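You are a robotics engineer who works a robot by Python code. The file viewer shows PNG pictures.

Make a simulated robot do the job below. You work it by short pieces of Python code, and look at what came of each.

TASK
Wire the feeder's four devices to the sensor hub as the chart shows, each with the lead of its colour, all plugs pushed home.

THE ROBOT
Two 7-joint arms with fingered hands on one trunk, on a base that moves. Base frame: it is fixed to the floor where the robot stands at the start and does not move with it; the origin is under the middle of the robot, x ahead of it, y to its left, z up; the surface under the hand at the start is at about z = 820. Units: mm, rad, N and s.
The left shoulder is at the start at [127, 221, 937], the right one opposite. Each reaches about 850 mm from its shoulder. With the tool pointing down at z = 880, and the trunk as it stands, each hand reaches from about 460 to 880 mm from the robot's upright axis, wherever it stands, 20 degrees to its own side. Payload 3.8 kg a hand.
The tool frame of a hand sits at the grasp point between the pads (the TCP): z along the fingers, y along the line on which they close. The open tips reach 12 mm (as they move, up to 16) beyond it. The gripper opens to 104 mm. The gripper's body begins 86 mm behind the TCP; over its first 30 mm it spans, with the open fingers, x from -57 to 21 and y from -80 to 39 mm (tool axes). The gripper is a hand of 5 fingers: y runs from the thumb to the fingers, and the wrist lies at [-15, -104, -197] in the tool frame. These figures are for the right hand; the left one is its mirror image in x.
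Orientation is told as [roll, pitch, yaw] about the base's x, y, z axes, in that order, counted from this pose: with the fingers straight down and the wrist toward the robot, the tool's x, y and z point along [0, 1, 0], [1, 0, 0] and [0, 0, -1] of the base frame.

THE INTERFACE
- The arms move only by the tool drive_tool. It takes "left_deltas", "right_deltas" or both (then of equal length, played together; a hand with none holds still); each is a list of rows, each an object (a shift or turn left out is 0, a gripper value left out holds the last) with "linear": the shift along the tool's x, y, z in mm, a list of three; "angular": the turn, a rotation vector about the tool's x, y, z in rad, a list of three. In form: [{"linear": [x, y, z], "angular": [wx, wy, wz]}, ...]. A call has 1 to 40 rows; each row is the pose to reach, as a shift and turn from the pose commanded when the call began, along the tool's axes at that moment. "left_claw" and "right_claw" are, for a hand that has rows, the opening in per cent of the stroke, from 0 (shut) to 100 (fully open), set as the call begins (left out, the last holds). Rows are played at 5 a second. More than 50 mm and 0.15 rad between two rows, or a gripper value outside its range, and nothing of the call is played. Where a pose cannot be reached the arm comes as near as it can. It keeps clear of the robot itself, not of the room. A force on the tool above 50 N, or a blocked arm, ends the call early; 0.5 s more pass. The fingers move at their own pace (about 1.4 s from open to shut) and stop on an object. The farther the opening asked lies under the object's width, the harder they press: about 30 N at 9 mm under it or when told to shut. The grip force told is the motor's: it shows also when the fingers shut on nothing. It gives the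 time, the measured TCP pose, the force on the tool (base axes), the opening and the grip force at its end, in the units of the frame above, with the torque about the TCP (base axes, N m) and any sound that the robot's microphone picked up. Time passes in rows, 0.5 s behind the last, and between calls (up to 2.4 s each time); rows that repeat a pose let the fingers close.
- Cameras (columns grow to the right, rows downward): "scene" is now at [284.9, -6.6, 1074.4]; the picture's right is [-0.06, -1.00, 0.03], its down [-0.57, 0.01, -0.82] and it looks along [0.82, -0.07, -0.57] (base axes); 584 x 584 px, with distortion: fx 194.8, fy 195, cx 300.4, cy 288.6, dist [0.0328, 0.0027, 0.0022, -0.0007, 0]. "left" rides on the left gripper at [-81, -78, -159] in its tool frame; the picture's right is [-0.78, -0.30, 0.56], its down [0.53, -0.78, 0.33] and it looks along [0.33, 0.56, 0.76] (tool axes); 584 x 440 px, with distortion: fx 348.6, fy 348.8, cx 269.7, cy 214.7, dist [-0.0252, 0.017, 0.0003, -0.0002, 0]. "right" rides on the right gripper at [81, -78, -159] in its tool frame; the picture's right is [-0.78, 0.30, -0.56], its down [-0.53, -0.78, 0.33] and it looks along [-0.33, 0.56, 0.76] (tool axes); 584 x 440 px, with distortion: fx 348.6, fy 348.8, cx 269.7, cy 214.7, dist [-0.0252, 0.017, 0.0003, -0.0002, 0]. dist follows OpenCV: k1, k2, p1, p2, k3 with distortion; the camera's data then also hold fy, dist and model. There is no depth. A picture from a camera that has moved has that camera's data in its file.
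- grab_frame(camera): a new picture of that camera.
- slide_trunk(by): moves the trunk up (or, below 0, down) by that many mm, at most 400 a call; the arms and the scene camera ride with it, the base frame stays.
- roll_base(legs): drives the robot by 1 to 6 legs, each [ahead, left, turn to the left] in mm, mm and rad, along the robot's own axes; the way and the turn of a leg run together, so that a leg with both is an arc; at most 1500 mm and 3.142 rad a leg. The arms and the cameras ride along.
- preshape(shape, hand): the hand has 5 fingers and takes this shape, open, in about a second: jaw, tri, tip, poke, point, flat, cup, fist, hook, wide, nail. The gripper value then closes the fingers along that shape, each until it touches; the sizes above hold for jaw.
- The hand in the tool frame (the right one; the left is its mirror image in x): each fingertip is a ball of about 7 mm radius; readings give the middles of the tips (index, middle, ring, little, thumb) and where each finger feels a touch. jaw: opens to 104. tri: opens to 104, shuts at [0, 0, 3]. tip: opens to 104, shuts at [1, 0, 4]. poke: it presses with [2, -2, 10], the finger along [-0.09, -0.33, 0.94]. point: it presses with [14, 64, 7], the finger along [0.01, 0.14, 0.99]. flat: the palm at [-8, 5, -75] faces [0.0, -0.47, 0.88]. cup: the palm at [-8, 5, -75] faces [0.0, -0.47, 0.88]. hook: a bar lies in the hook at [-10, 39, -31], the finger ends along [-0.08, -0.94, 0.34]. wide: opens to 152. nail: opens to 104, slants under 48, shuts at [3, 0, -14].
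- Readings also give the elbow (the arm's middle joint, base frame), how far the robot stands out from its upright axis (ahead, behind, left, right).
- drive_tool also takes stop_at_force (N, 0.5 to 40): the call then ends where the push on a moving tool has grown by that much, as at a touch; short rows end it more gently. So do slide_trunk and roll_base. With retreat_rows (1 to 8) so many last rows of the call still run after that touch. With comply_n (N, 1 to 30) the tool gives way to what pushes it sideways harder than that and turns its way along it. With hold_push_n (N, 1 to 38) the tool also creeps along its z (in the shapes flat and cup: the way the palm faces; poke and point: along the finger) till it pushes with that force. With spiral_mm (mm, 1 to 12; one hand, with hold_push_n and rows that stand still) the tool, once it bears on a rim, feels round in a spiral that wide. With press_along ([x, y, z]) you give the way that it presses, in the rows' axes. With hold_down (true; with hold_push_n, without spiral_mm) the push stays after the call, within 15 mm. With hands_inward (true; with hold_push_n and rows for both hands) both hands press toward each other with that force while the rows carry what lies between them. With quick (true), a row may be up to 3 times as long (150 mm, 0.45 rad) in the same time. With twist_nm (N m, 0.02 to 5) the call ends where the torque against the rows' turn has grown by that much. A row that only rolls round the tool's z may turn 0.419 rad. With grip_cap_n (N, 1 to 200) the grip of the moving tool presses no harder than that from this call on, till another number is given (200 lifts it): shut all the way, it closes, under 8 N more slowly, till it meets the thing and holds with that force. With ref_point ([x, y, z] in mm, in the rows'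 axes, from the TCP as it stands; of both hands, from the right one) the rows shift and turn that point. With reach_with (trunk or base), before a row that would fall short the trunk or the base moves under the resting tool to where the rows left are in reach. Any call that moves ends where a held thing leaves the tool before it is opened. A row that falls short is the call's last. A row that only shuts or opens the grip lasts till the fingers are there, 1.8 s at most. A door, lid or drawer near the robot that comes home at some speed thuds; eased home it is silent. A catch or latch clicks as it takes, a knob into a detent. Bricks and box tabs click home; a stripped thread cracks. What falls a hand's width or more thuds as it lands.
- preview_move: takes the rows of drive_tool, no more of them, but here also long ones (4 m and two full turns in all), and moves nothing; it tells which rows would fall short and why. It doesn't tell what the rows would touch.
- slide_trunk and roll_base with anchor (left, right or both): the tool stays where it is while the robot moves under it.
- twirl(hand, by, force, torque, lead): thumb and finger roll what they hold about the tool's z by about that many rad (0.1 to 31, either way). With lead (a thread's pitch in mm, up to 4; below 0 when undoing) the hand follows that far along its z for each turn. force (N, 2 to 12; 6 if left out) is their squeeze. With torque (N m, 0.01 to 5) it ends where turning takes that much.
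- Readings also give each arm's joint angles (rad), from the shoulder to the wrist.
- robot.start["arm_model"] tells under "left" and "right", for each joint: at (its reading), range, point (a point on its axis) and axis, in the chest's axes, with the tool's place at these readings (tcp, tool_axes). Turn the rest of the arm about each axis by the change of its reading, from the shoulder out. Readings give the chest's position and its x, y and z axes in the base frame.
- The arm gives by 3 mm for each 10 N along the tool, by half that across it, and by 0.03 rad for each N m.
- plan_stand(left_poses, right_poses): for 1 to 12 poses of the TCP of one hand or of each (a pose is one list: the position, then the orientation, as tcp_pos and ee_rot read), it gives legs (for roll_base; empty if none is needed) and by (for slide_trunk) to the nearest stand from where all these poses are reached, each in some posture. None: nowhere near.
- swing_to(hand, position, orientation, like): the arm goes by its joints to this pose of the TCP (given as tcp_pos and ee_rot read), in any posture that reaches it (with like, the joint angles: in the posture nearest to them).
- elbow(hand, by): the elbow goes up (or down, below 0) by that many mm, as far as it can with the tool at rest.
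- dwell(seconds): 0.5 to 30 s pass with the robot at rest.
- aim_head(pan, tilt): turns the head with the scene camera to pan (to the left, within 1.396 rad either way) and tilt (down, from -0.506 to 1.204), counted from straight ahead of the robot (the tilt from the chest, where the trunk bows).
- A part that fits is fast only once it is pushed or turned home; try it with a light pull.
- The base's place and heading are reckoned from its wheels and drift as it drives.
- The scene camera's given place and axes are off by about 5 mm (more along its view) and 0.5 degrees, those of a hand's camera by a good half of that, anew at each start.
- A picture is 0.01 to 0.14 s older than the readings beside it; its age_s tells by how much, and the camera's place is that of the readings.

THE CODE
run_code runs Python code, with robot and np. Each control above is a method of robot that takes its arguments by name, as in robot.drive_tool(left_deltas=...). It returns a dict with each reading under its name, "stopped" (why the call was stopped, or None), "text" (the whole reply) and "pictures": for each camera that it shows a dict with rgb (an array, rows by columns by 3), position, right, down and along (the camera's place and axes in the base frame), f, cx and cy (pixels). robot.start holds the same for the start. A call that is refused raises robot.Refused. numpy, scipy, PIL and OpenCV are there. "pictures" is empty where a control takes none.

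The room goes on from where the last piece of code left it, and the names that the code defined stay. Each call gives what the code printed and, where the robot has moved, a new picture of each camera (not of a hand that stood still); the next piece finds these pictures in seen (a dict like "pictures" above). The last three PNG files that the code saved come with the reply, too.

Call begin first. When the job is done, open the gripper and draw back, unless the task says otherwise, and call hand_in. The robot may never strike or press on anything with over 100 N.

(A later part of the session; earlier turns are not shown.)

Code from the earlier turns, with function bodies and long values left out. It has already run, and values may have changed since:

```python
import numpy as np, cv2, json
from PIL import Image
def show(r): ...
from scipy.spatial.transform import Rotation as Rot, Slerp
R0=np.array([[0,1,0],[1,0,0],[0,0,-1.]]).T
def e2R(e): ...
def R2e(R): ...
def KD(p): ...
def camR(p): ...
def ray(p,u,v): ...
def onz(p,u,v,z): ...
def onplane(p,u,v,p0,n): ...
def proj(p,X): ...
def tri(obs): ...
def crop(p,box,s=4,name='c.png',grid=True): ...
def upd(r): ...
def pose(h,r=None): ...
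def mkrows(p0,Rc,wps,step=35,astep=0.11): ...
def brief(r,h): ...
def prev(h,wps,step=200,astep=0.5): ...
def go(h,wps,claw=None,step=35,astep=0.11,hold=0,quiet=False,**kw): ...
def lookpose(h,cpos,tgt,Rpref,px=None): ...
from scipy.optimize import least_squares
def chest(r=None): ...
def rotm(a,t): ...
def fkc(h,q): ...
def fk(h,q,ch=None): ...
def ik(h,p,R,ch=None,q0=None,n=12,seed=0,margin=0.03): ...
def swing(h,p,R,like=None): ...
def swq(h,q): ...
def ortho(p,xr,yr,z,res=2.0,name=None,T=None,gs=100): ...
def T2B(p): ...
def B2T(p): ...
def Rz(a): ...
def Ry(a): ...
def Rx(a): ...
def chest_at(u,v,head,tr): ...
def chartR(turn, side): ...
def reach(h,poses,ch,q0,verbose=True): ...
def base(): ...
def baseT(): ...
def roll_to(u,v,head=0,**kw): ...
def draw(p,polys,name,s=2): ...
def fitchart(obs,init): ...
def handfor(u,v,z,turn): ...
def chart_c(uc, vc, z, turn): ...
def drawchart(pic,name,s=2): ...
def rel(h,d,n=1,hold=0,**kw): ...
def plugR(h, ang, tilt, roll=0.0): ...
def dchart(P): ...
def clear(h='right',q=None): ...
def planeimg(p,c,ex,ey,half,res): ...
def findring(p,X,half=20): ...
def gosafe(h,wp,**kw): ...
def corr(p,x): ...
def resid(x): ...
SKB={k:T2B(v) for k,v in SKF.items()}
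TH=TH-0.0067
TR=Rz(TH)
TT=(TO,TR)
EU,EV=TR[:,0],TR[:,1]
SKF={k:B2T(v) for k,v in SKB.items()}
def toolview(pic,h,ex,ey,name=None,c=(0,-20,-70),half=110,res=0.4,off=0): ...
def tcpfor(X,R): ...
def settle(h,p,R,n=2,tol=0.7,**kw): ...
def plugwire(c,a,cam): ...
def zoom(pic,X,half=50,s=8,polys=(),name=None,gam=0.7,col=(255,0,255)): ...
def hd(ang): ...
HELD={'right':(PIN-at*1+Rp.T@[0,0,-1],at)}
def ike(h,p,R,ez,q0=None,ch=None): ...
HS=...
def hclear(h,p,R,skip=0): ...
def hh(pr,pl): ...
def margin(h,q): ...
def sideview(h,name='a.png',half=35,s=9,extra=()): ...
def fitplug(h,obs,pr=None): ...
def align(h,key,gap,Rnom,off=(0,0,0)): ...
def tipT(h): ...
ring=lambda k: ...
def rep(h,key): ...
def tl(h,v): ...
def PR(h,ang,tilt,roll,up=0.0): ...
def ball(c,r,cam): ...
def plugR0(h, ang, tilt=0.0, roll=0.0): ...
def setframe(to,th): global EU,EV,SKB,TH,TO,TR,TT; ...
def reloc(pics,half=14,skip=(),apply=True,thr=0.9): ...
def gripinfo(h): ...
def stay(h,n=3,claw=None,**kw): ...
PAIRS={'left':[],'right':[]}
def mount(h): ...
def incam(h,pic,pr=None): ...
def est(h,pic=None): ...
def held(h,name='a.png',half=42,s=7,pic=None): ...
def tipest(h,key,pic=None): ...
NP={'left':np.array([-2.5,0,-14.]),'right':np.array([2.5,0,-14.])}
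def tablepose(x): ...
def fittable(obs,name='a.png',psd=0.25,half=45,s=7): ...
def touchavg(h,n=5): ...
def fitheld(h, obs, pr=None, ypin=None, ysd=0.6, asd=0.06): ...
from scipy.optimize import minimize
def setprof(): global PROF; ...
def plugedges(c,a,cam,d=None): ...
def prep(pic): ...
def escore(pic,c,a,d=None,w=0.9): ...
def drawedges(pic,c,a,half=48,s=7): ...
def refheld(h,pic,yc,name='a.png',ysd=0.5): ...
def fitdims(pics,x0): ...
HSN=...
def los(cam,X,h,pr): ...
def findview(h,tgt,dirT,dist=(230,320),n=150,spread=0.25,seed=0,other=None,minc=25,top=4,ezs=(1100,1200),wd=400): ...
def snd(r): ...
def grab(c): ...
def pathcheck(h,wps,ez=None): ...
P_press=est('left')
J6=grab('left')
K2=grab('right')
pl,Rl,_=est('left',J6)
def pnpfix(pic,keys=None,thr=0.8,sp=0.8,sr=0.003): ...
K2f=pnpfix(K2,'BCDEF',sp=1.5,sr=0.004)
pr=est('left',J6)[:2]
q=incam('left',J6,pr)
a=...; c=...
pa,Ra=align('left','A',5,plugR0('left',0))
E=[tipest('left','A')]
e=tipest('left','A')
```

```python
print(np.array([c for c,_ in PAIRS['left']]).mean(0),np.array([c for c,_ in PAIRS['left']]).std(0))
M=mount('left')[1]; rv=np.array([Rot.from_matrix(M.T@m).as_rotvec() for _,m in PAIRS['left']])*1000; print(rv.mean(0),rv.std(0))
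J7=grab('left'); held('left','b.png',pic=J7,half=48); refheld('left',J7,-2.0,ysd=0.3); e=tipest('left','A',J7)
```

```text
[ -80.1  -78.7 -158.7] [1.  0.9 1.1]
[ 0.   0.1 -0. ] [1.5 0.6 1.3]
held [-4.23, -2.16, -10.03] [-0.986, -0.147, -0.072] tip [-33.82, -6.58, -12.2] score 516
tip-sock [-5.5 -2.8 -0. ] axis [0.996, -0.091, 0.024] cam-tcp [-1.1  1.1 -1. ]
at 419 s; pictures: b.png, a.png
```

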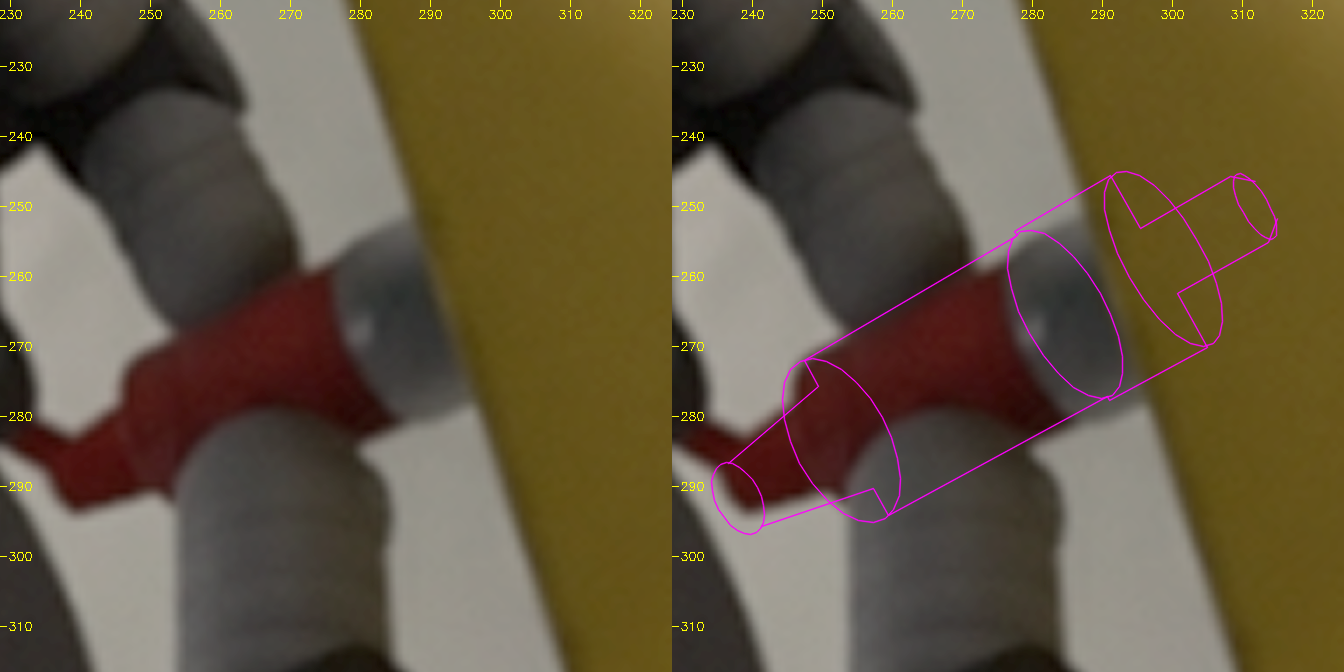

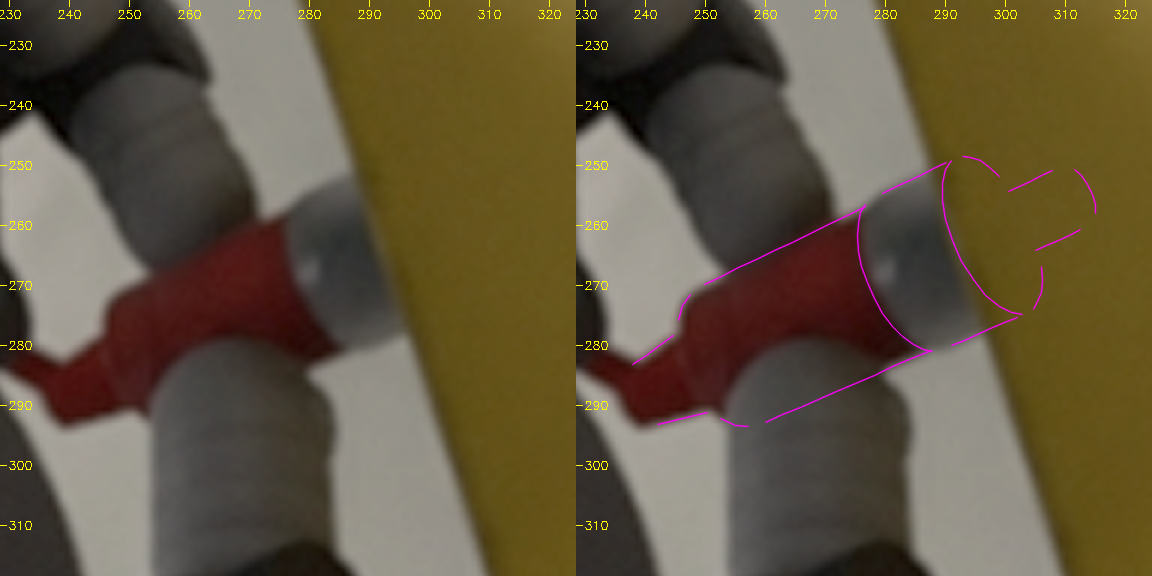

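```python
p,R=pose('left'); c,a=HELD['left']; tip=p+R@(c+29*a); R2=Rz(0.045)@R
go('left',[(tip+TR@[1.5,2.8,0]-R2@(c+29*a),R2)],quiet=True,hold=1); e=tipest('left','A')
r=rel('left',TR@[10,-e[1]*.5,-e[2]*.5],10,0,stop_at_force=2.5); gripinfo('left'); e=tipest('left','A')
ims=[]
for F in (5,8):
    r=stay('left',10,hold_push_n=F,press_along=tl('left',EU)); gripinfo('left'); print(snd(r),np.array(r['left_moment'])@TR*100)
    pic=grab('left'); tipest('left','A',pic); q=incam('left',pic); c,a=HELD['left']; ims.append(zoom(q,c,40,7,plugwire(c,a,q['position'])))
    if r['stopped']: break
Image.fromarray(np.hstack(ims)).save('a.png')
```

```text
tip-sock [-4.4 -0.3  1. ] axis [0.998, -0.051, 0.024] cam-tcp [-1.1 -0.3  0.9]
tcp [316.1 523.3 853.3] grip 14.8 open 6.1 F [-0.4 -0.3  0.3] | idx [-4.7, 8.9, -12.8] [-2.3, 4.6, -10.7] | thb [-1.5, -13.3, -15.3] [-1.9, -8.3, -14.1] | other [] stopped in row 8 (left hand): the force on the tool changed by as much
tip-sock [ 2.  -1.   0.9] axis [0.998, -0.051, 0.026] cam-tcp [-1.1 -1.3 -0.6]
tcp [316.  522.2 853.1] grip 14.6 open 6.1 F [-3.5 -0.4  0.9] | idx [-4.7, 8.9, -12.8] [-2.7, 4.7, -12.2] | thb [-1.5, -13.3, -15.3] [-3.5, -8.6, -14.2] | other [] None
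[] [  0.9 -11.1  -5. ]
tip-sock [ 2.1 -1.1  1. ] axis [0.998, -0.051, 0.025] cam-tcp [-0.8  0.9  0. ]
tcp [318.7 523.6 853. ] grip 14.6 open 6.3 F [-6.2 -0.1  0.8] | idx [-4.7, 8.9, -12.8] [-1.9, 4.8, -11.8] | thb [-1.5, -13.3, -15.3] [-2.2, -8.4, -13.9] | other [] None
[] [  0.8 -12.1  -3. ]
tip-sock [ 4.8 -0.6  1.3] axis [0.998, -0.049, 0.025] cam-tcp [-0.6 -1.3  0.9]
at 426 s; pictures: scene, left, a.png
```

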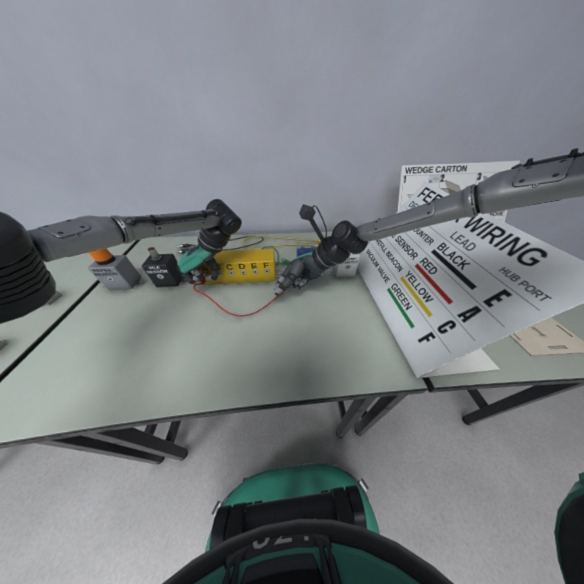

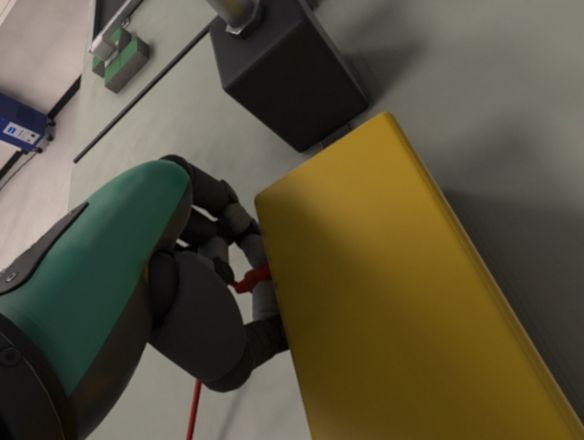

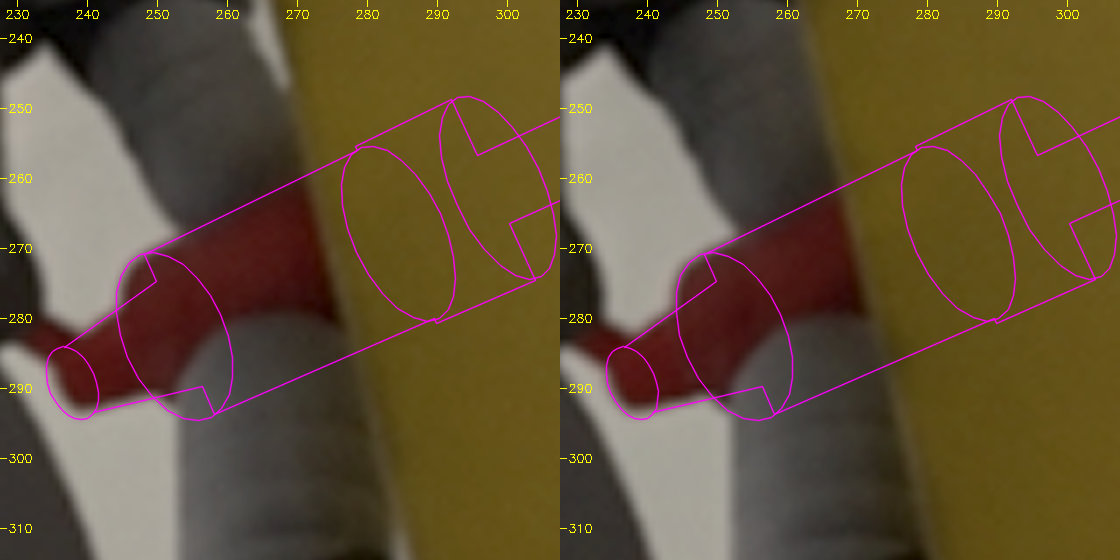

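```python
ims=[]
for F in (10,13):
    r=stay('left',10,hold_push_n=F,press_along=tl('left',EU)); gripinfo('left'); print(snd(r),np.array(r['left_moment'])@TR*100)
    pic=grab('left'); tipest('left','A',pic); q=incam('left',pic); c,a=HELD['left']; ims.append(zoom(q,c,40,7,plugwire(c,a,q['position'])))
    if r['stopped'] or snd(r): break
Image.fromarray(np.hstack(ims)).save('a.png')
```

```text
tcp [319.2 522.9 853.7] grip 14.6 open 6.2 F [-8.8 -0.2  0.8] | idx [-4.7, 8.9, -12.8] [-2.6, 5.6, -11.6] | thb [-1.3, -12.2, -14.2] [-1.8, -8.4, -14.3] | other [] None
[] [  1.5 -15.2  -4. ]
tip-sock [ 5.5 -1.   1.7] axis [0.998, -0.05, 0.025] cam-tcp [-0.4 -0.5  0.3]
tcp [323.9 523.4 853.4] grip 14.9 open 6.3 F [-11.2  -0.6   1.2] | idx [-2.7, 9.0, -12.9] [-1.7, 5.0, -11.5] | thb [-2.4, -13.1, -15.2] [-3.0, -8.8, -14.0] | other [] None
['heard: snap'] [  2.4 -16.3  -6. ]
tip-sock [ 9.1 -1.4  0.9] axis [0.998, -0.052, 0.024] cam-tcp [-2.5 -2.2 -0.7]
at 430 s; pictures: scene, left, a.png
```

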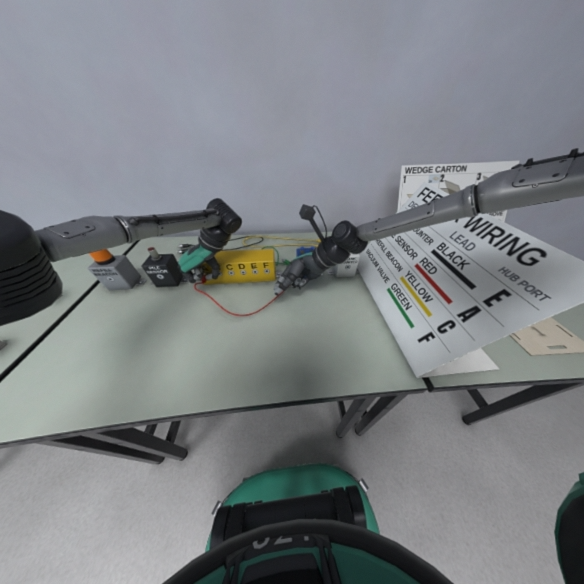

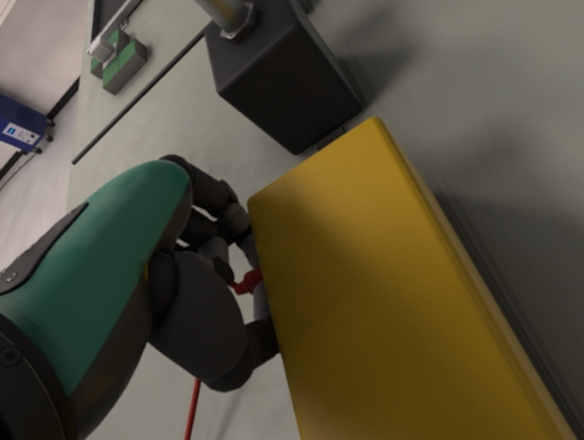

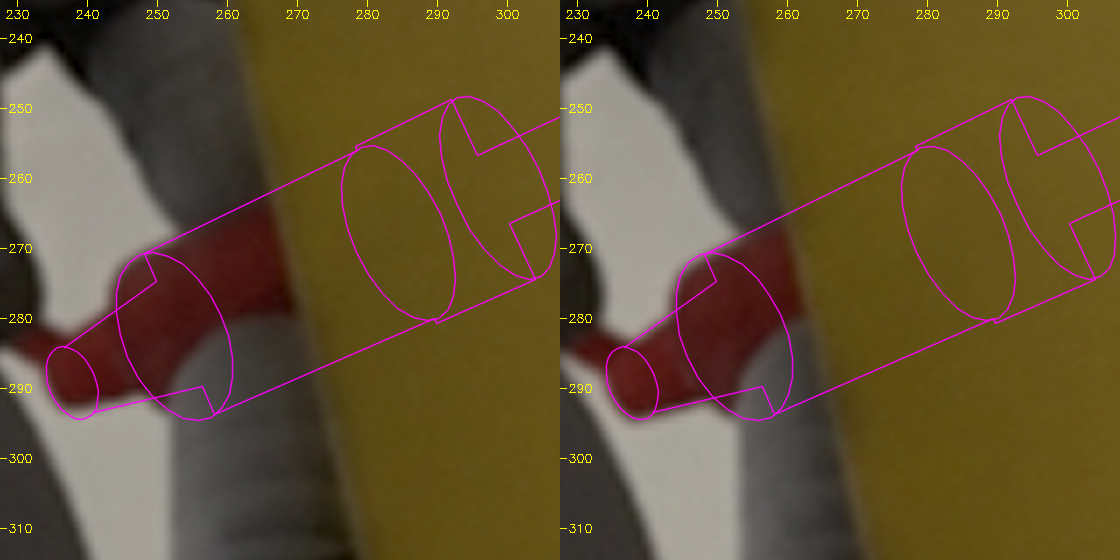

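```python
r=stay('left',6,hold_push_n=15,press_along=tl('left',EU)); gripinfo('left'); print(snd(r)); tipest('left','A')
r=stay('left',8,hold_push_n=1,press_along=tl('left',EU)); gripinfo('left'); tipest('left','A')
stay('left',5,claw=26); gripinfo('left')
r=rel('left',TR@[-2,0,35],6,0,stop_at_force=3); gripinfo('left')
r=rel('left',TR@[-50,20,50],4,0)
K3=grab('right'); c=SKB['A']-EU*19.5
Image.fromarray(np.hstack([zoom(K3,c,35,8),zoom(K3,c,35,8,plugwire(c,EU,K3['position'])+ring('B'))])).save('a.png')
```

```text
tcp [325.2 521.8 855. ] grip 15.3 open 6.3 F [-10.8  -1.8   1.3] | idx [-2.7, 9.0, -12.9] [-2.2, 4.8, -11.6] | thb [-2.4, -13.1, -15.2] [-3.7, -8.1, -14.2] | other [] None
[]
tip-sock [10.5 -2.1  1.8] axis [0.998, -0.052, 0.023] cam-tcp [-2.4 -0.4 -2.1]
tcp [323.3 522.4 853.3] grip 15.7 open 6.3 F [-5.1 -2.7  1.2] | idx [-3.9, 9.0, -12.7] [-2.0, 5.3, -10.9] | thb [-4.9, -14.1, -14.9] [-4.3, -9.2, -14.6] | other [] None
tip-sock [ 9.1 -1.8  1.1] axis [0.998, -0.055, 0.025] cam-tcp [-1.2 -0.9 -0.1]
tcp [322.9 521.5 854.7] grip 0.0 open 27.6 F [-0.3 -0.1  0.5] | idx [-2.5, 21.5, -12.8] None | thb [-3.1, -22.2, -14.4] None | other [] None
tcp [320.3 523.1 887.8] grip 0.1 open 27.6 F [ 0.2 -0.3 -1.2] | idx [-2.5, 21.5, -12.8] None | thb [-3.1, -22.2, -14.4] None | other [] None
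at 439 s; pictures: scene, left, a.png
```

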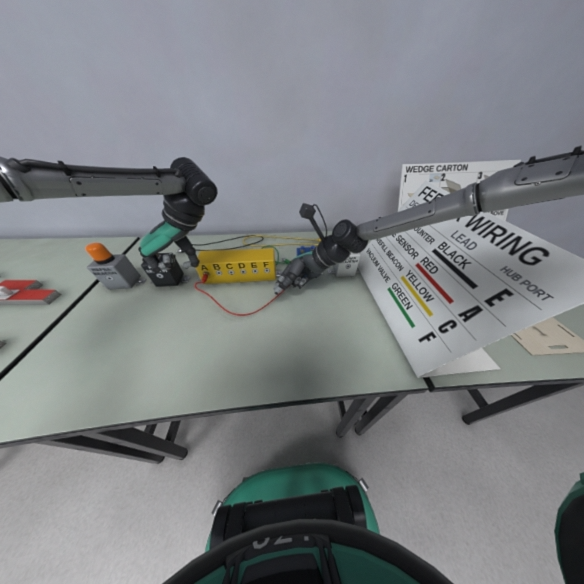

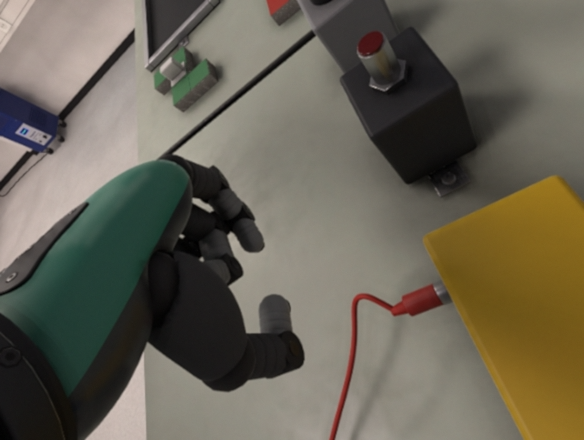

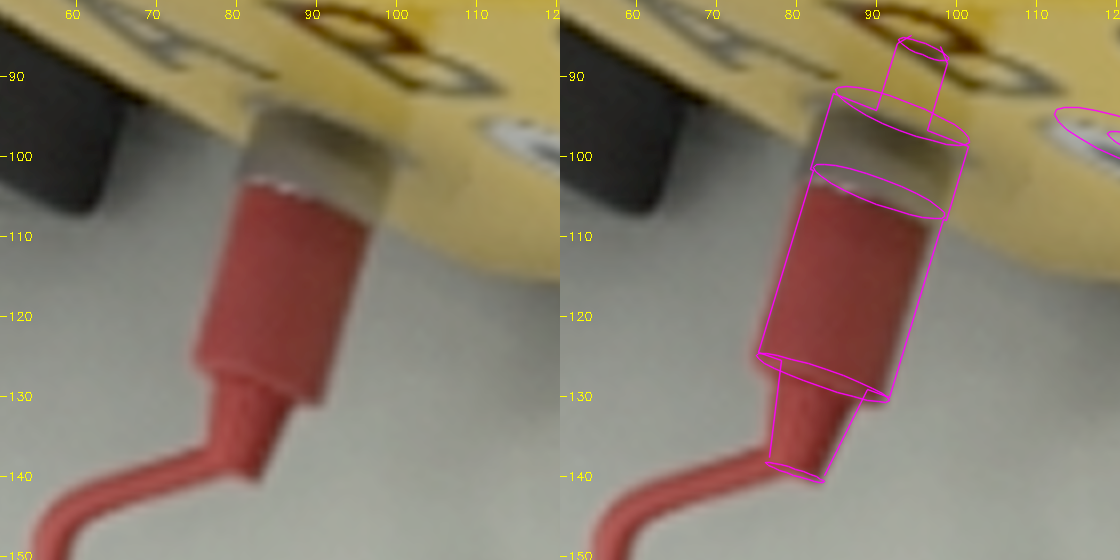

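```python
p,R=pose('right')
gosafe('right',[(p+[0,0,150],R)])
upd(robot.elbow(hand='right',by=40))
RPARK=(T2B([230,60,1330]),Rz(TH+0.2)@Ry(-0.4)@R0)
gosafe('right',[(T2B([230,170,1250]),Rz(TH+0.1)@Rx(0.2)@R0),RPARK])
gosafe('left',[(T2B([230,420,980]),plugR0('left',-1.4))])
A1=grab('left'); ortho(A1,(120,420),(170,620),824,0.45,'a.png',T=TT,gs=50);
```

```text
right [ 241.3  307.7 1038.9] F [-0.1, -0.5, -0.6] open 24.9 None [2.309, 0.649, -2.107, 1.644, 2.436, -0.752, 1.0] {'elbow': [-11.0, -79.0, 1239.0], 'ce': 93, 'cf': 126, 'cw': 250}
right [ 229.2   56.6 1334.2] F [0.3, -0.9, 0.4] open 24.9 None [2.651, 1.03, -1.607, 1.649, 1.634, -1.337, 0.503] {'elbow': [-121.0, -158.0, 1259.0], 'ce': 146, 'cf': 179, 'cw': 368}
left [230.7 419.8 980.4] F [0.3, -0.4, 0.8] open 27.6 None [2.231, 0.787, -1.923, 2.042, 1.225, -1.312, 1.466] [ -29.9  708.5 1217.8]
at 449 s; pictures: scene, right, left, a.png
```

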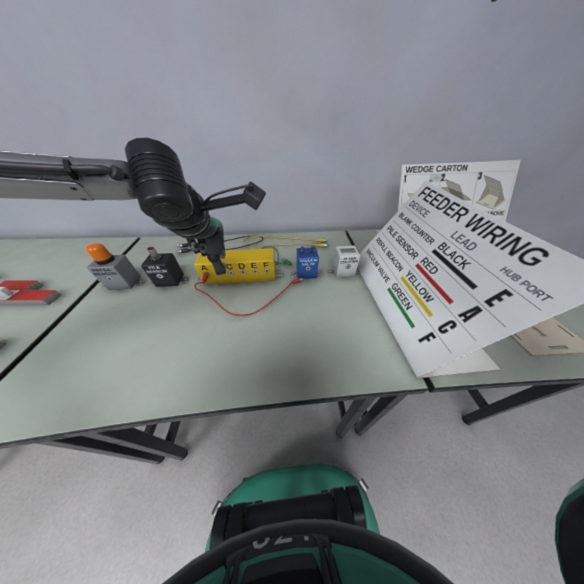

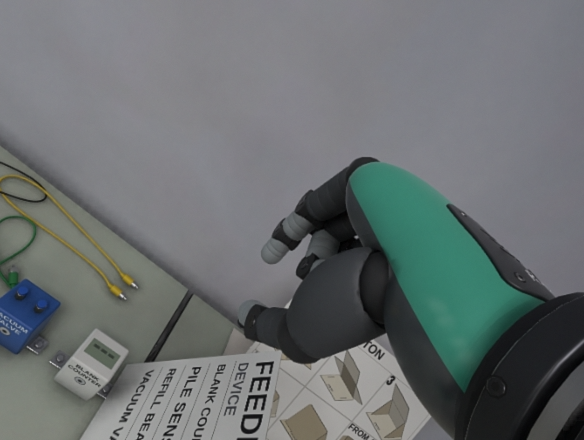

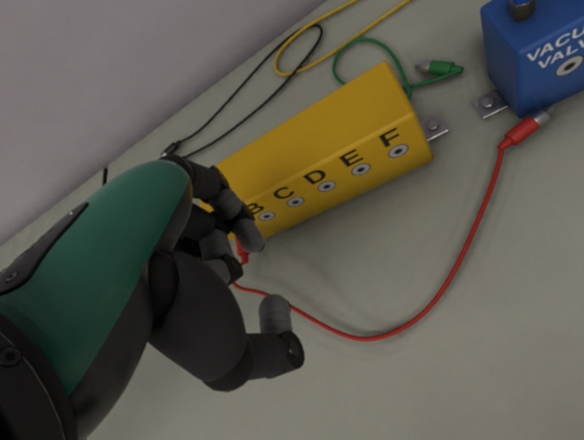

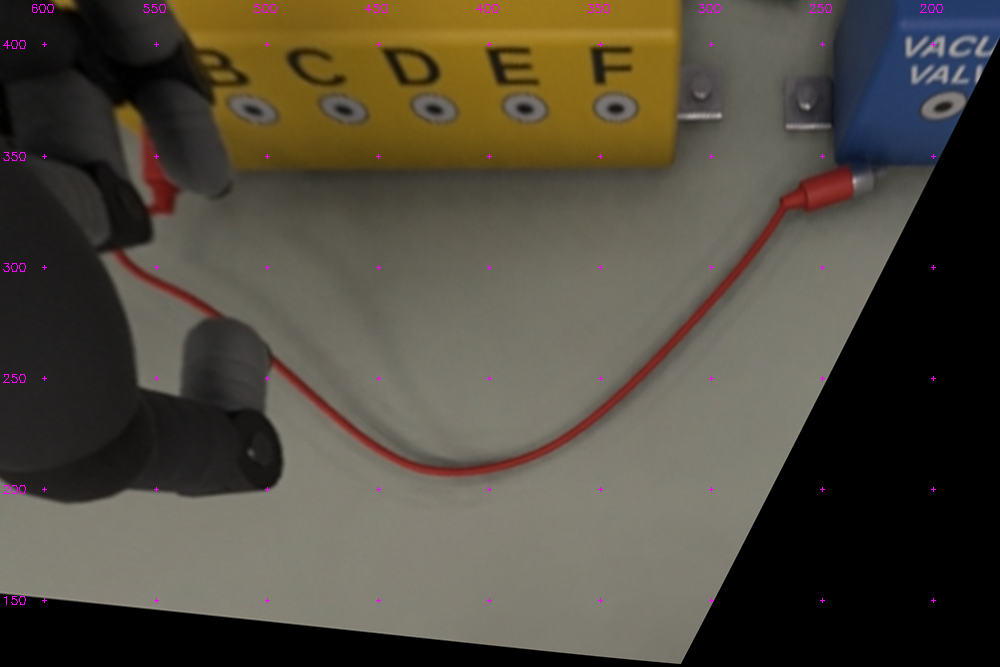

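```python
def hclearN(h,p,R,skip=0):
    global HS; old=HS; HS=HSN
    try: return hclear(h,p,R,skip)
    finally: HS=old
ang=np.radians(-43); Rp=plugR0('left',ang); c=T2B([279,309,827.3]); pp=c-Rp@NP['left']; print(hclearN('left',pp,Rp))
gosafe('left',[(pp+[0,0,90],Rp),(pp+[0,0,20],Rp)],claw=22)
A1=grab('left'); ortho(A1,(240,340),(250,370),822.2,0.15,'a.png',T=TT,gs=10);
```

```text
{'table': (-1, 0), 'hub': (27, 3), 'vac': (72, 17)}
left [278.3 308.8 831.2] F [0.1, 0.4, 0.1] open 22.7 None [1.869, 0.099, -1.995, 1.382, 1.215, -1.527, 2.161] [  59.4  522.8 1141.4]
at 451 s; pictures: scene, left, a.png
```

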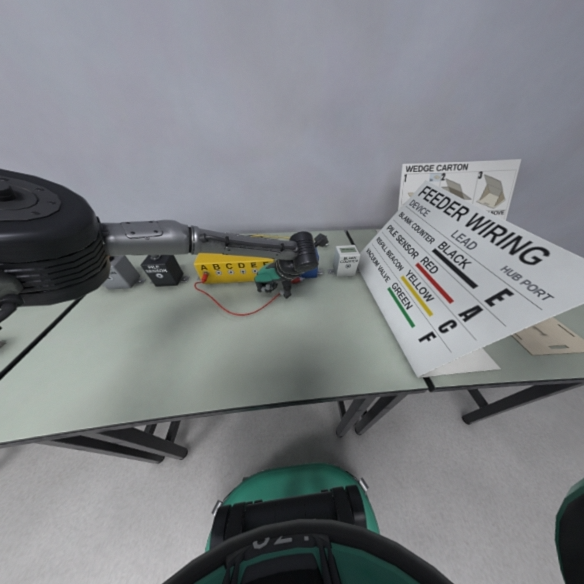

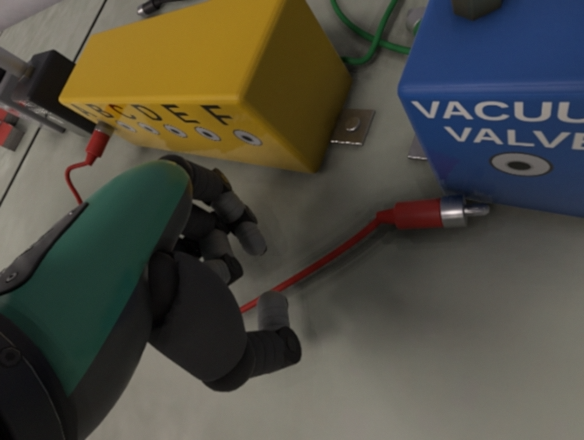

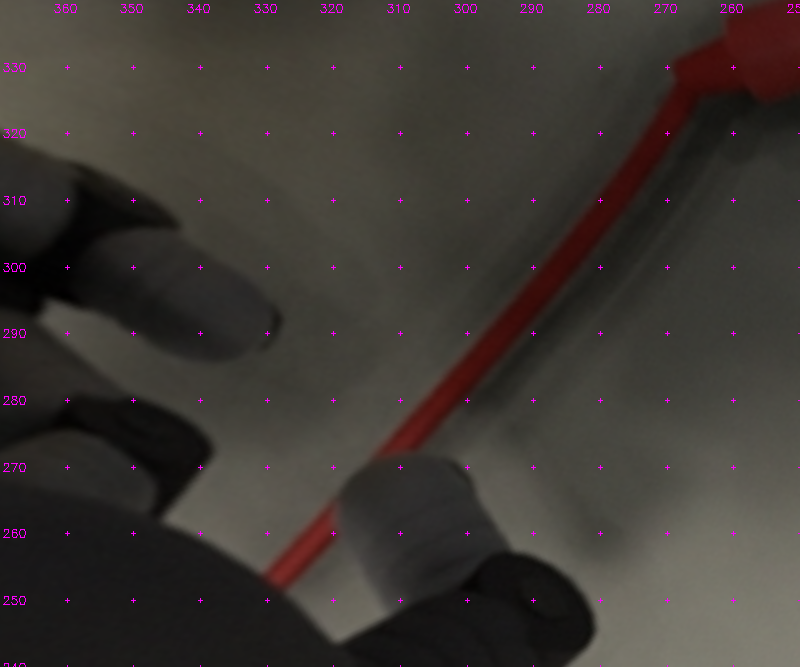

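```python
c=T2B([276.5,306,827.3]); pp=c-Rp@NP['left']
go('left',[(pp+[0,0,10],Rp),(pp+[0,0,-4],Rp)],step=2.5,stop_at_force=2.0,quiet=True); gripinfo('left')
stay('left',10,claw=0,grip_cap_n=5,hold_push_n=3); gripinfo('left')
rel('left',[0,0,14],3,2); gripinfo('left')
pic=grab('left'); zoom(incam('left',pic),NP['left'],70,6,(),'a.png');
```

```text
tcp [274.7 309.3 814.1] grip 0.1 open 22.8 F [0.2 0.1 1.2] | idx [-2.8, 18.2, -14.4] [-6.3, 14.0, -5.9] | thb [-2.0, -18.6, -15.7] None | other [] stopped in row 10 (left hand): the force on the tool changed by as muc
tcp [274.6 309.5 813.8] grip 5.3 open 0.1 F [0.2 0.4 3. ] | idx [-4.0, 4.1, -13.9] [-6.4, 7.8, -6.8] | thb [-2.8, -10.4, -15.8] None | other [] None
tcp [273.8 309.6 825.7] grip 5.0 open 0.1 F [ 0.3  0.2 -0. ] | idx [-4.5, 3.6, -12.7] None | thb [-2.8, -10.4, -15.8] None | other [] None
at 459 s; pictures: scene, left, a.png
```

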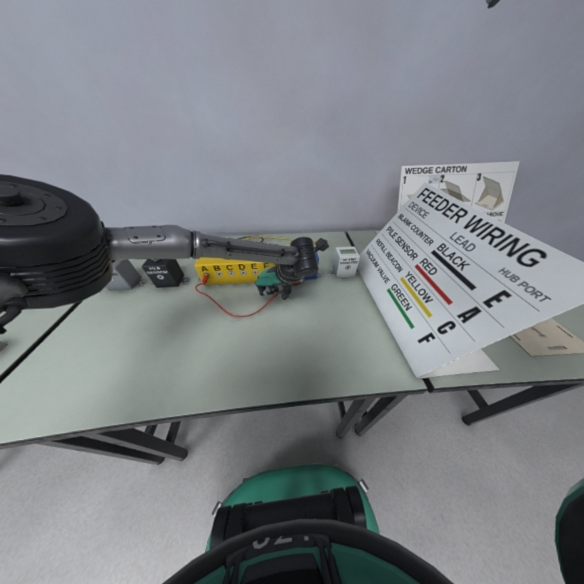

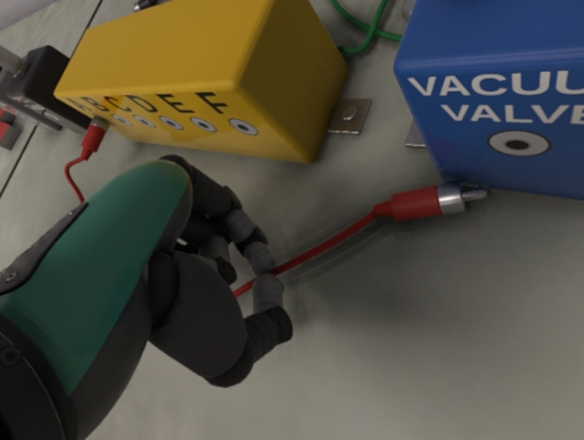

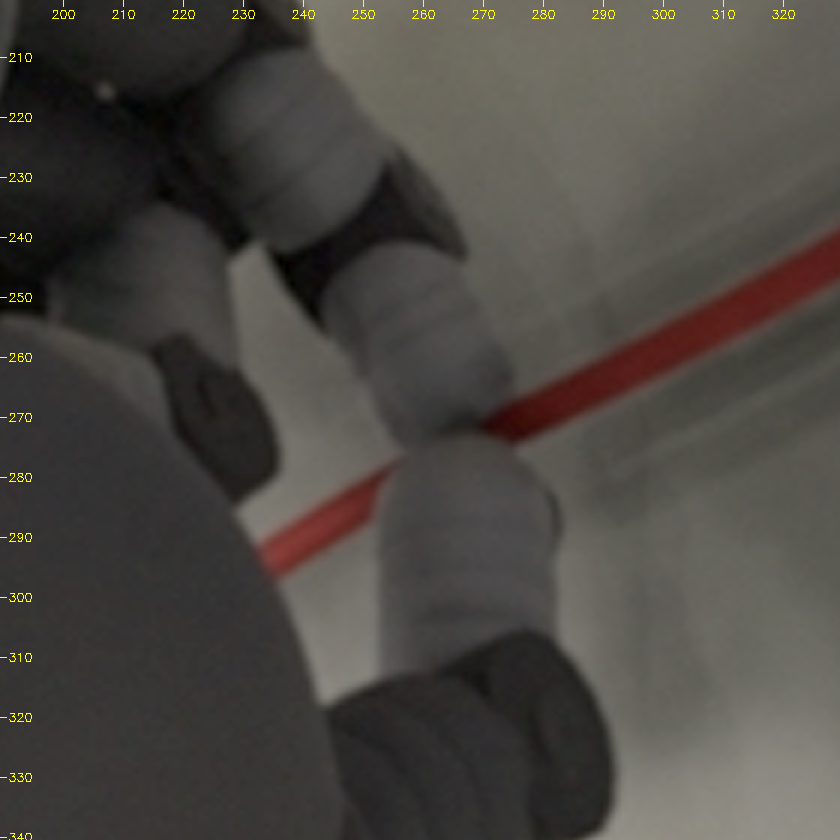

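```python
p,R=pose('left')
gosafe('left',[(T2B([235,335,826]),R)],step=8); gripinfo('left')
pic=grab('left'); zoom(incam('left',pic),NP['left'],70,6,(),'a.png');
```

```text
left [234.8 335.1 826.8] F [-0.4, 0.3, -0.5] open 0.1 None [1.897, 0.216, -2.023, 1.634, 1.189, -1.548, 2.286] [  56.7  552.8 1154.6]
tcp [234.8 335.1 826.8] grip 4.9 open 0.1 F [-0.4  0.3 -0.5] | idx [-4.5, 3.6, -12.7] None | thb [-2.8, -10.4, -15.8] None | other [] None
at 460 s; pictures: scene, left, a.png
```

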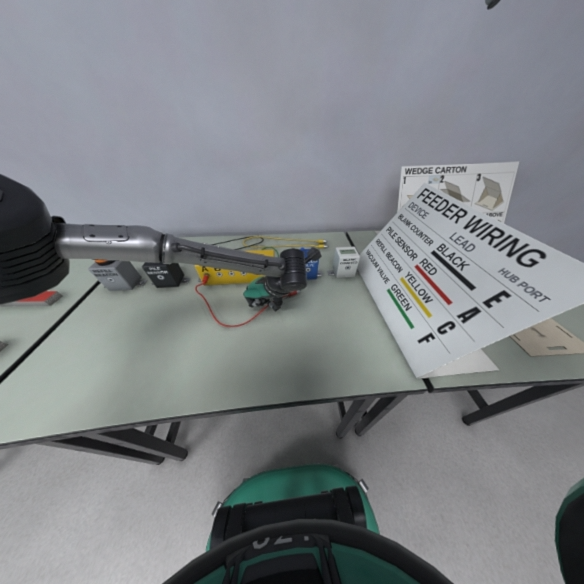

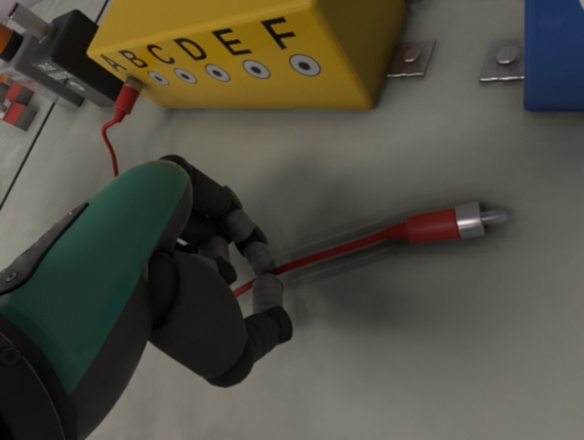

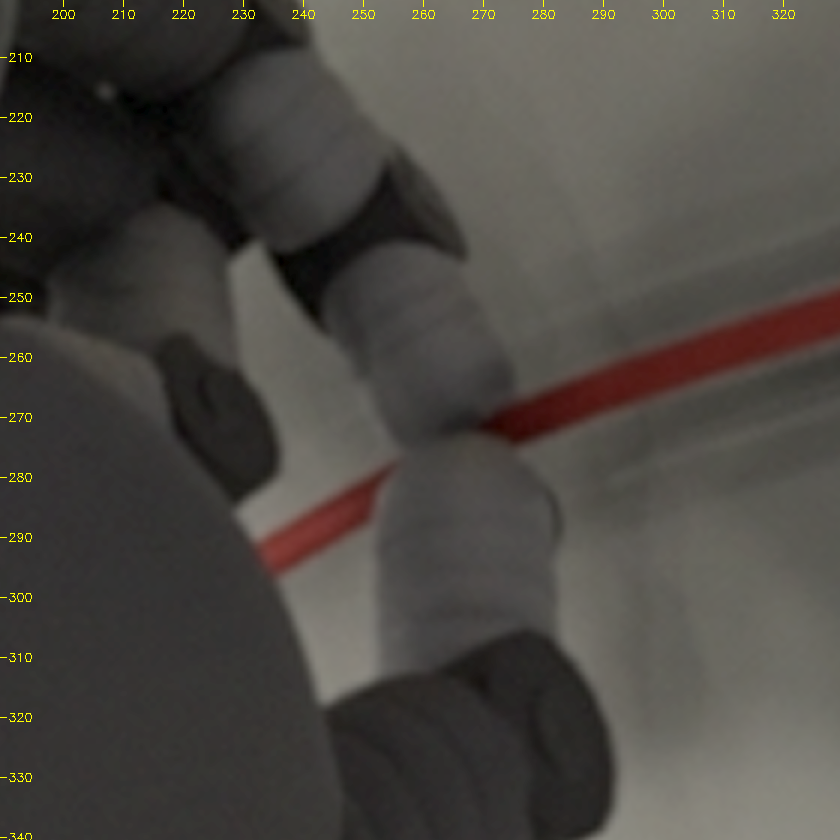

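```python
gosafe('left',[(T2B([190,385,822]),R),(T2B([185,390,816]),R)],step=10)
stay('left',4,claw=24)
rel('left',[0,0,45],3,0)
A1=grab('left'); ortho(A1,(170,290),(280,410),827.2,0.15,'a.png',T=TT,gs=10);
```

```text
left [185.2 389.9 817.5] F [1.1, -0.2, -1.0] open 0.1 None [1.95, 0.412, -2.089, 1.937, 1.126, -1.557, 2.403] [  39.   612.9 1165. ]
at 465 s; pictures: scene, left, a.png
```

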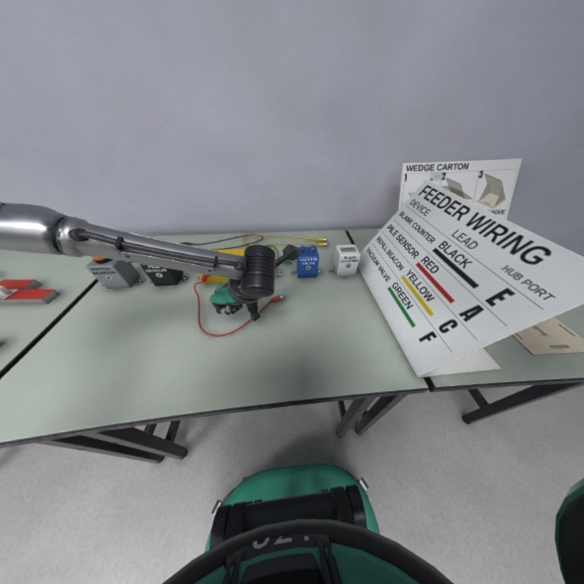

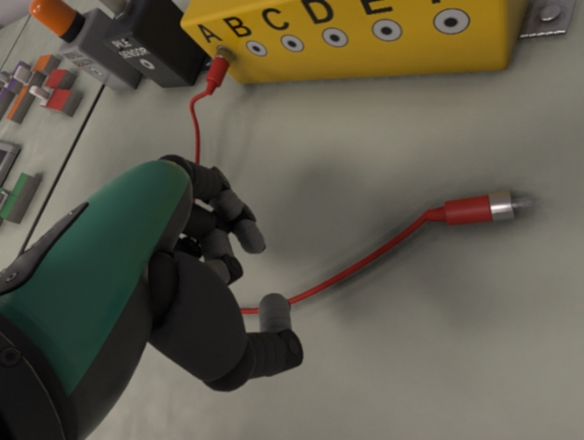

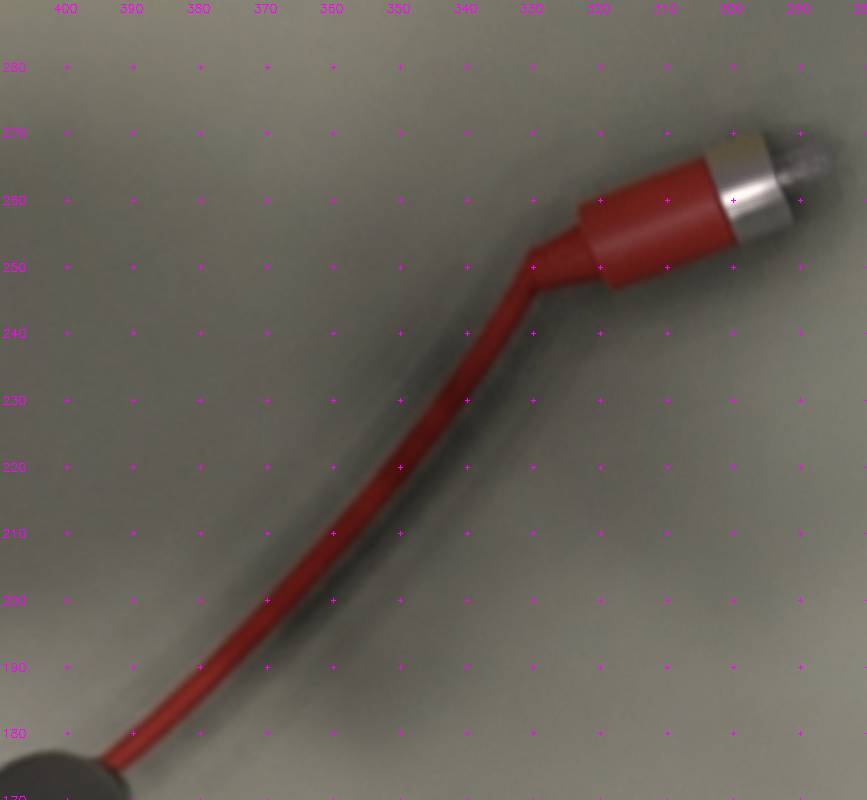

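```python
def reftable(pic,u,v,angdeg,pit=0.0,name='a.png'):
    def un(x): return tablepose([u+x[0],v+x[1],np.radians(angdeg)+x[2]/25,pit])
    def f(x,w): return -escore(pic,*un(x),w=w)
    best=None
    for dx in [(0,0,0),(1.5,0,0),(-1.5,0,0),(0,1.5,0),(0,-1.5,0)]:
        x=np.array(dx,float)
        for w in (2.0,0.9): r=minimize(f,x,args=(w,),method='Nelder-Mead',options=dict(initial_simplex=x+np.vstack([np.zeros(3),np.eye(3)*0.8]),xatol=.03,fatol=.1)); x=r.x
        if best is None or r.fun<best.fun: best=r
    c,a=un(best.x); an=np.radians(angdeg)+best.x[2]/25; print('plug',B2T(c),'heading',round(np.degrees(an),1),'score',round(-best.fun))
    if name: Image.fromarray(np.hstack([zoom(pic,c+a*4,50,6),zoom(pic,c+a*4,50,6,plugedges(c,a,pic['position']))])).save(name)
    return c,an
def pickpose(h,c,ang,s=0.0):
    R=plugR0(h,ang); p=c+hd(ang)*s-R@NP[h]; p[2]=813.2; return p,R
def hover(h,u,v,angdeg,z=28,via=None):
    p,R=pickpose(h,T2B([u,v,827]),np.radians(angdeg)); print(hclearN(h,p,R,2))
    return gosafe(h,(via or [])+[(p+[0,0,z+35],R),(p+[0,0,z],R)],claw=24,step=25,astep=0.09)
def pick(h,c,ang,s=0.0,dz=0.0):
    p,R=pickpose(h,c,ang,s)
    go(h,[(p+[0,0,16],R)],step=6,astep=0.05,quiet=True,hold=1); print('hover err',B2T(est(h)[0])-B2T(p))
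    go(h,[(p+[0,0,-4],R)],step=2.5,stop_at_force=2.0,quiet=True); gripinfo(h)
    if dz: rel(h,[0,0,dz],1,1)
    stay(h,10,claw=0,grip_cap_n=5); gripinfo(h)
    rel(h,[0,0,6],2,1); T=touchavg(h,4); HELD[h]=(NP[h]+R.T@hd(ang)*(1-s)+[0,-1,2.5],R.T@hd(ang)); return T
hover('left',256.7,311,-70)
A1=grab('left'); c,ang=reftable(A1,256.7,311,-70)
```

```text
{'table': (0, 2), 'hub': (38, 3), 'vac': (82, 4)}
left [255.3 314.2 840.4] F [0.9, 0.3, -0.2] open 25.0 None [1.943, 0.293, -2.033, 1.698, 1.058, -1.293, 1.908] [  51.   576.4 1168.1]
plug [257.2 315.3 827. ] heading -78.8 score 327
at 470 s; pictures: scene, left, a.png
```

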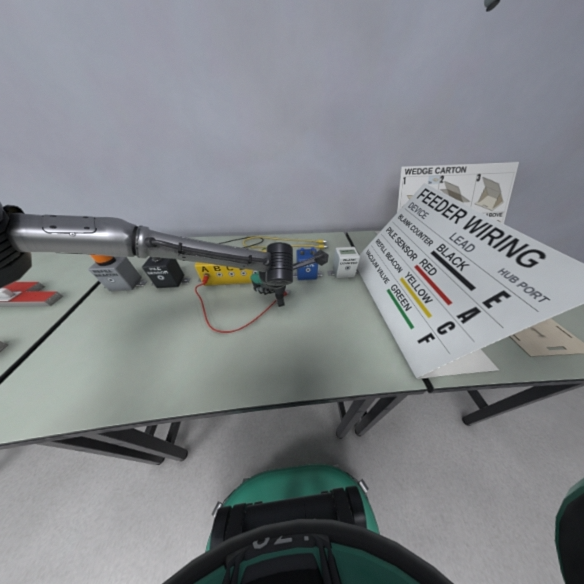

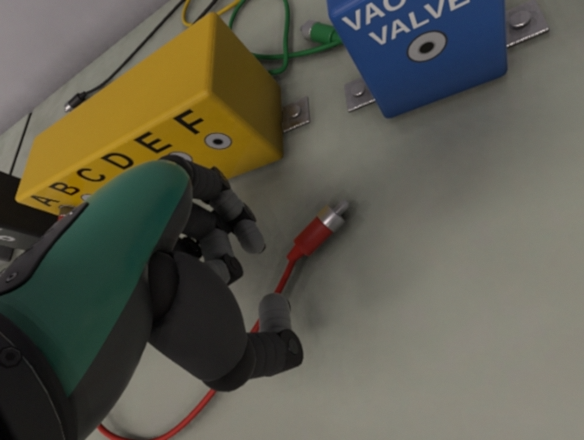

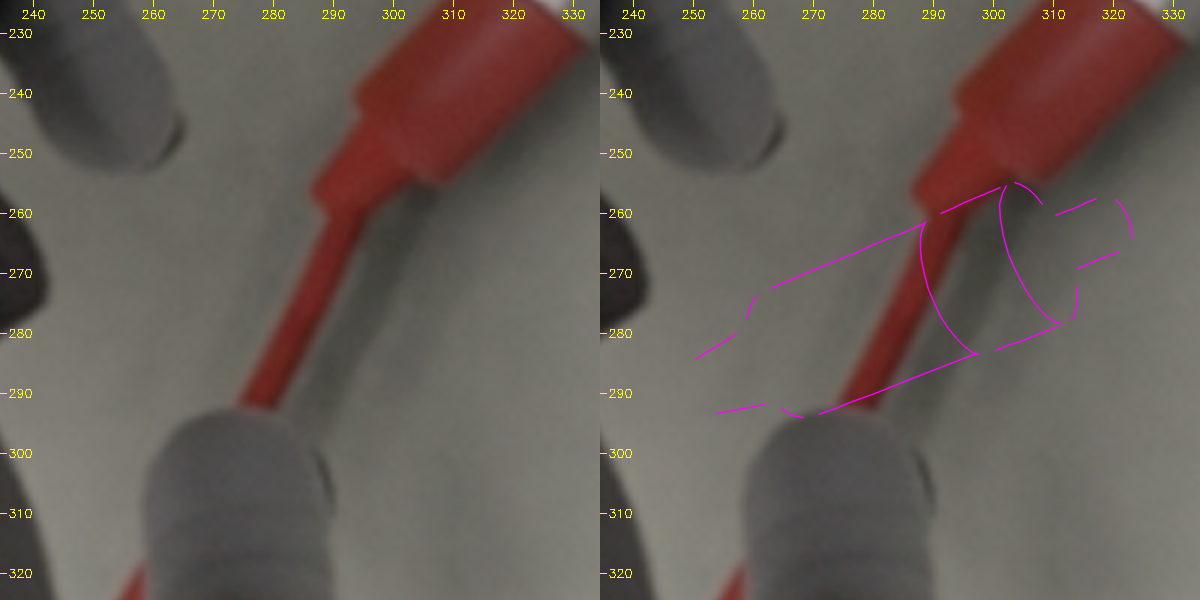

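```python
upd(robot.dwell(seconds=1)); A1=grab('left'); ortho(A1,(230,330),(240,350),827.2,0.125,'a.png',T=TT,gs=10);
```

```text
at 473 s; pictures: scene, a.png
```

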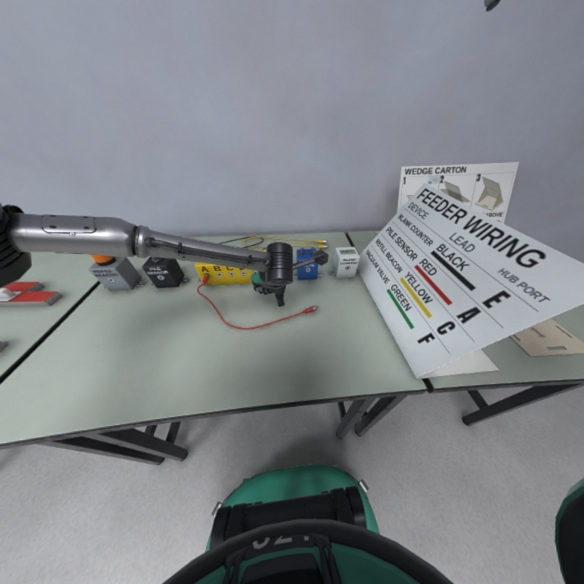

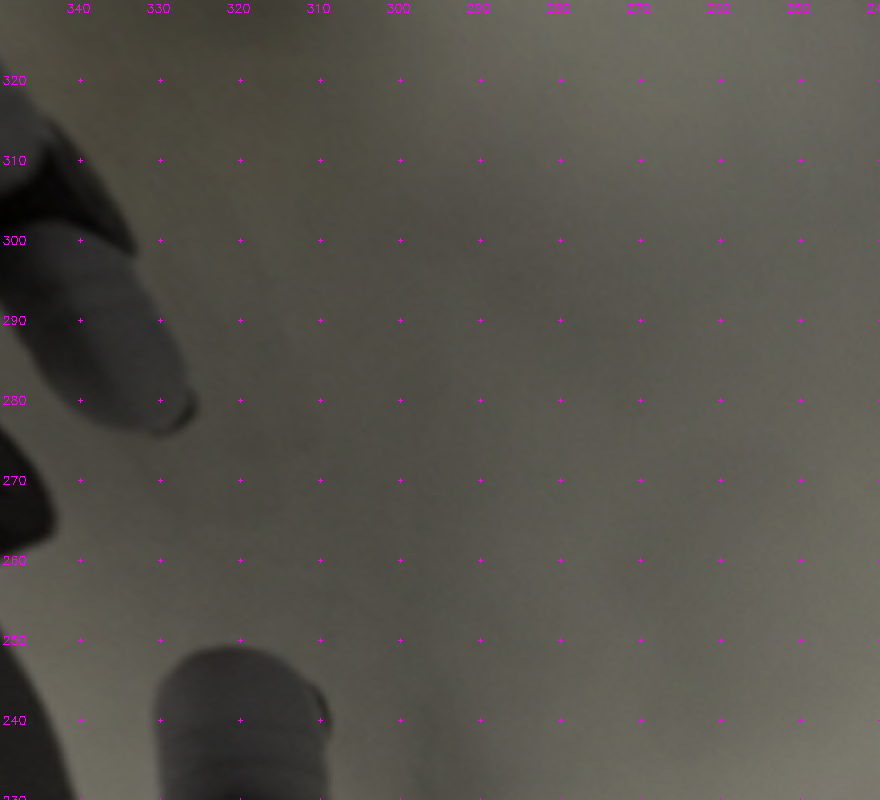

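```python
gosafe('left',[(T2B([235,280,900]),plugR0('left',-1.2))])
ims=[]
for i in range(3):
    A1=grab('left'); ims.append(ortho(A1,(140,340),(150,400),827.2,0.55,None,T=TT,gs=20)); upd(robot.dwell(seconds=3))
Image.fromarray(np.hstack(ims)).save('a.png')
```

```text
left [236.1 278.1 899.9] F [0.5, -0.2, -0.4] open 25.0 None [2.023, 0.225, -1.934, 1.716, 1.173, -1.428, 1.92] [  47.8  557.4 1195.9]
at 486 s; pictures: scene, left, a.png
```

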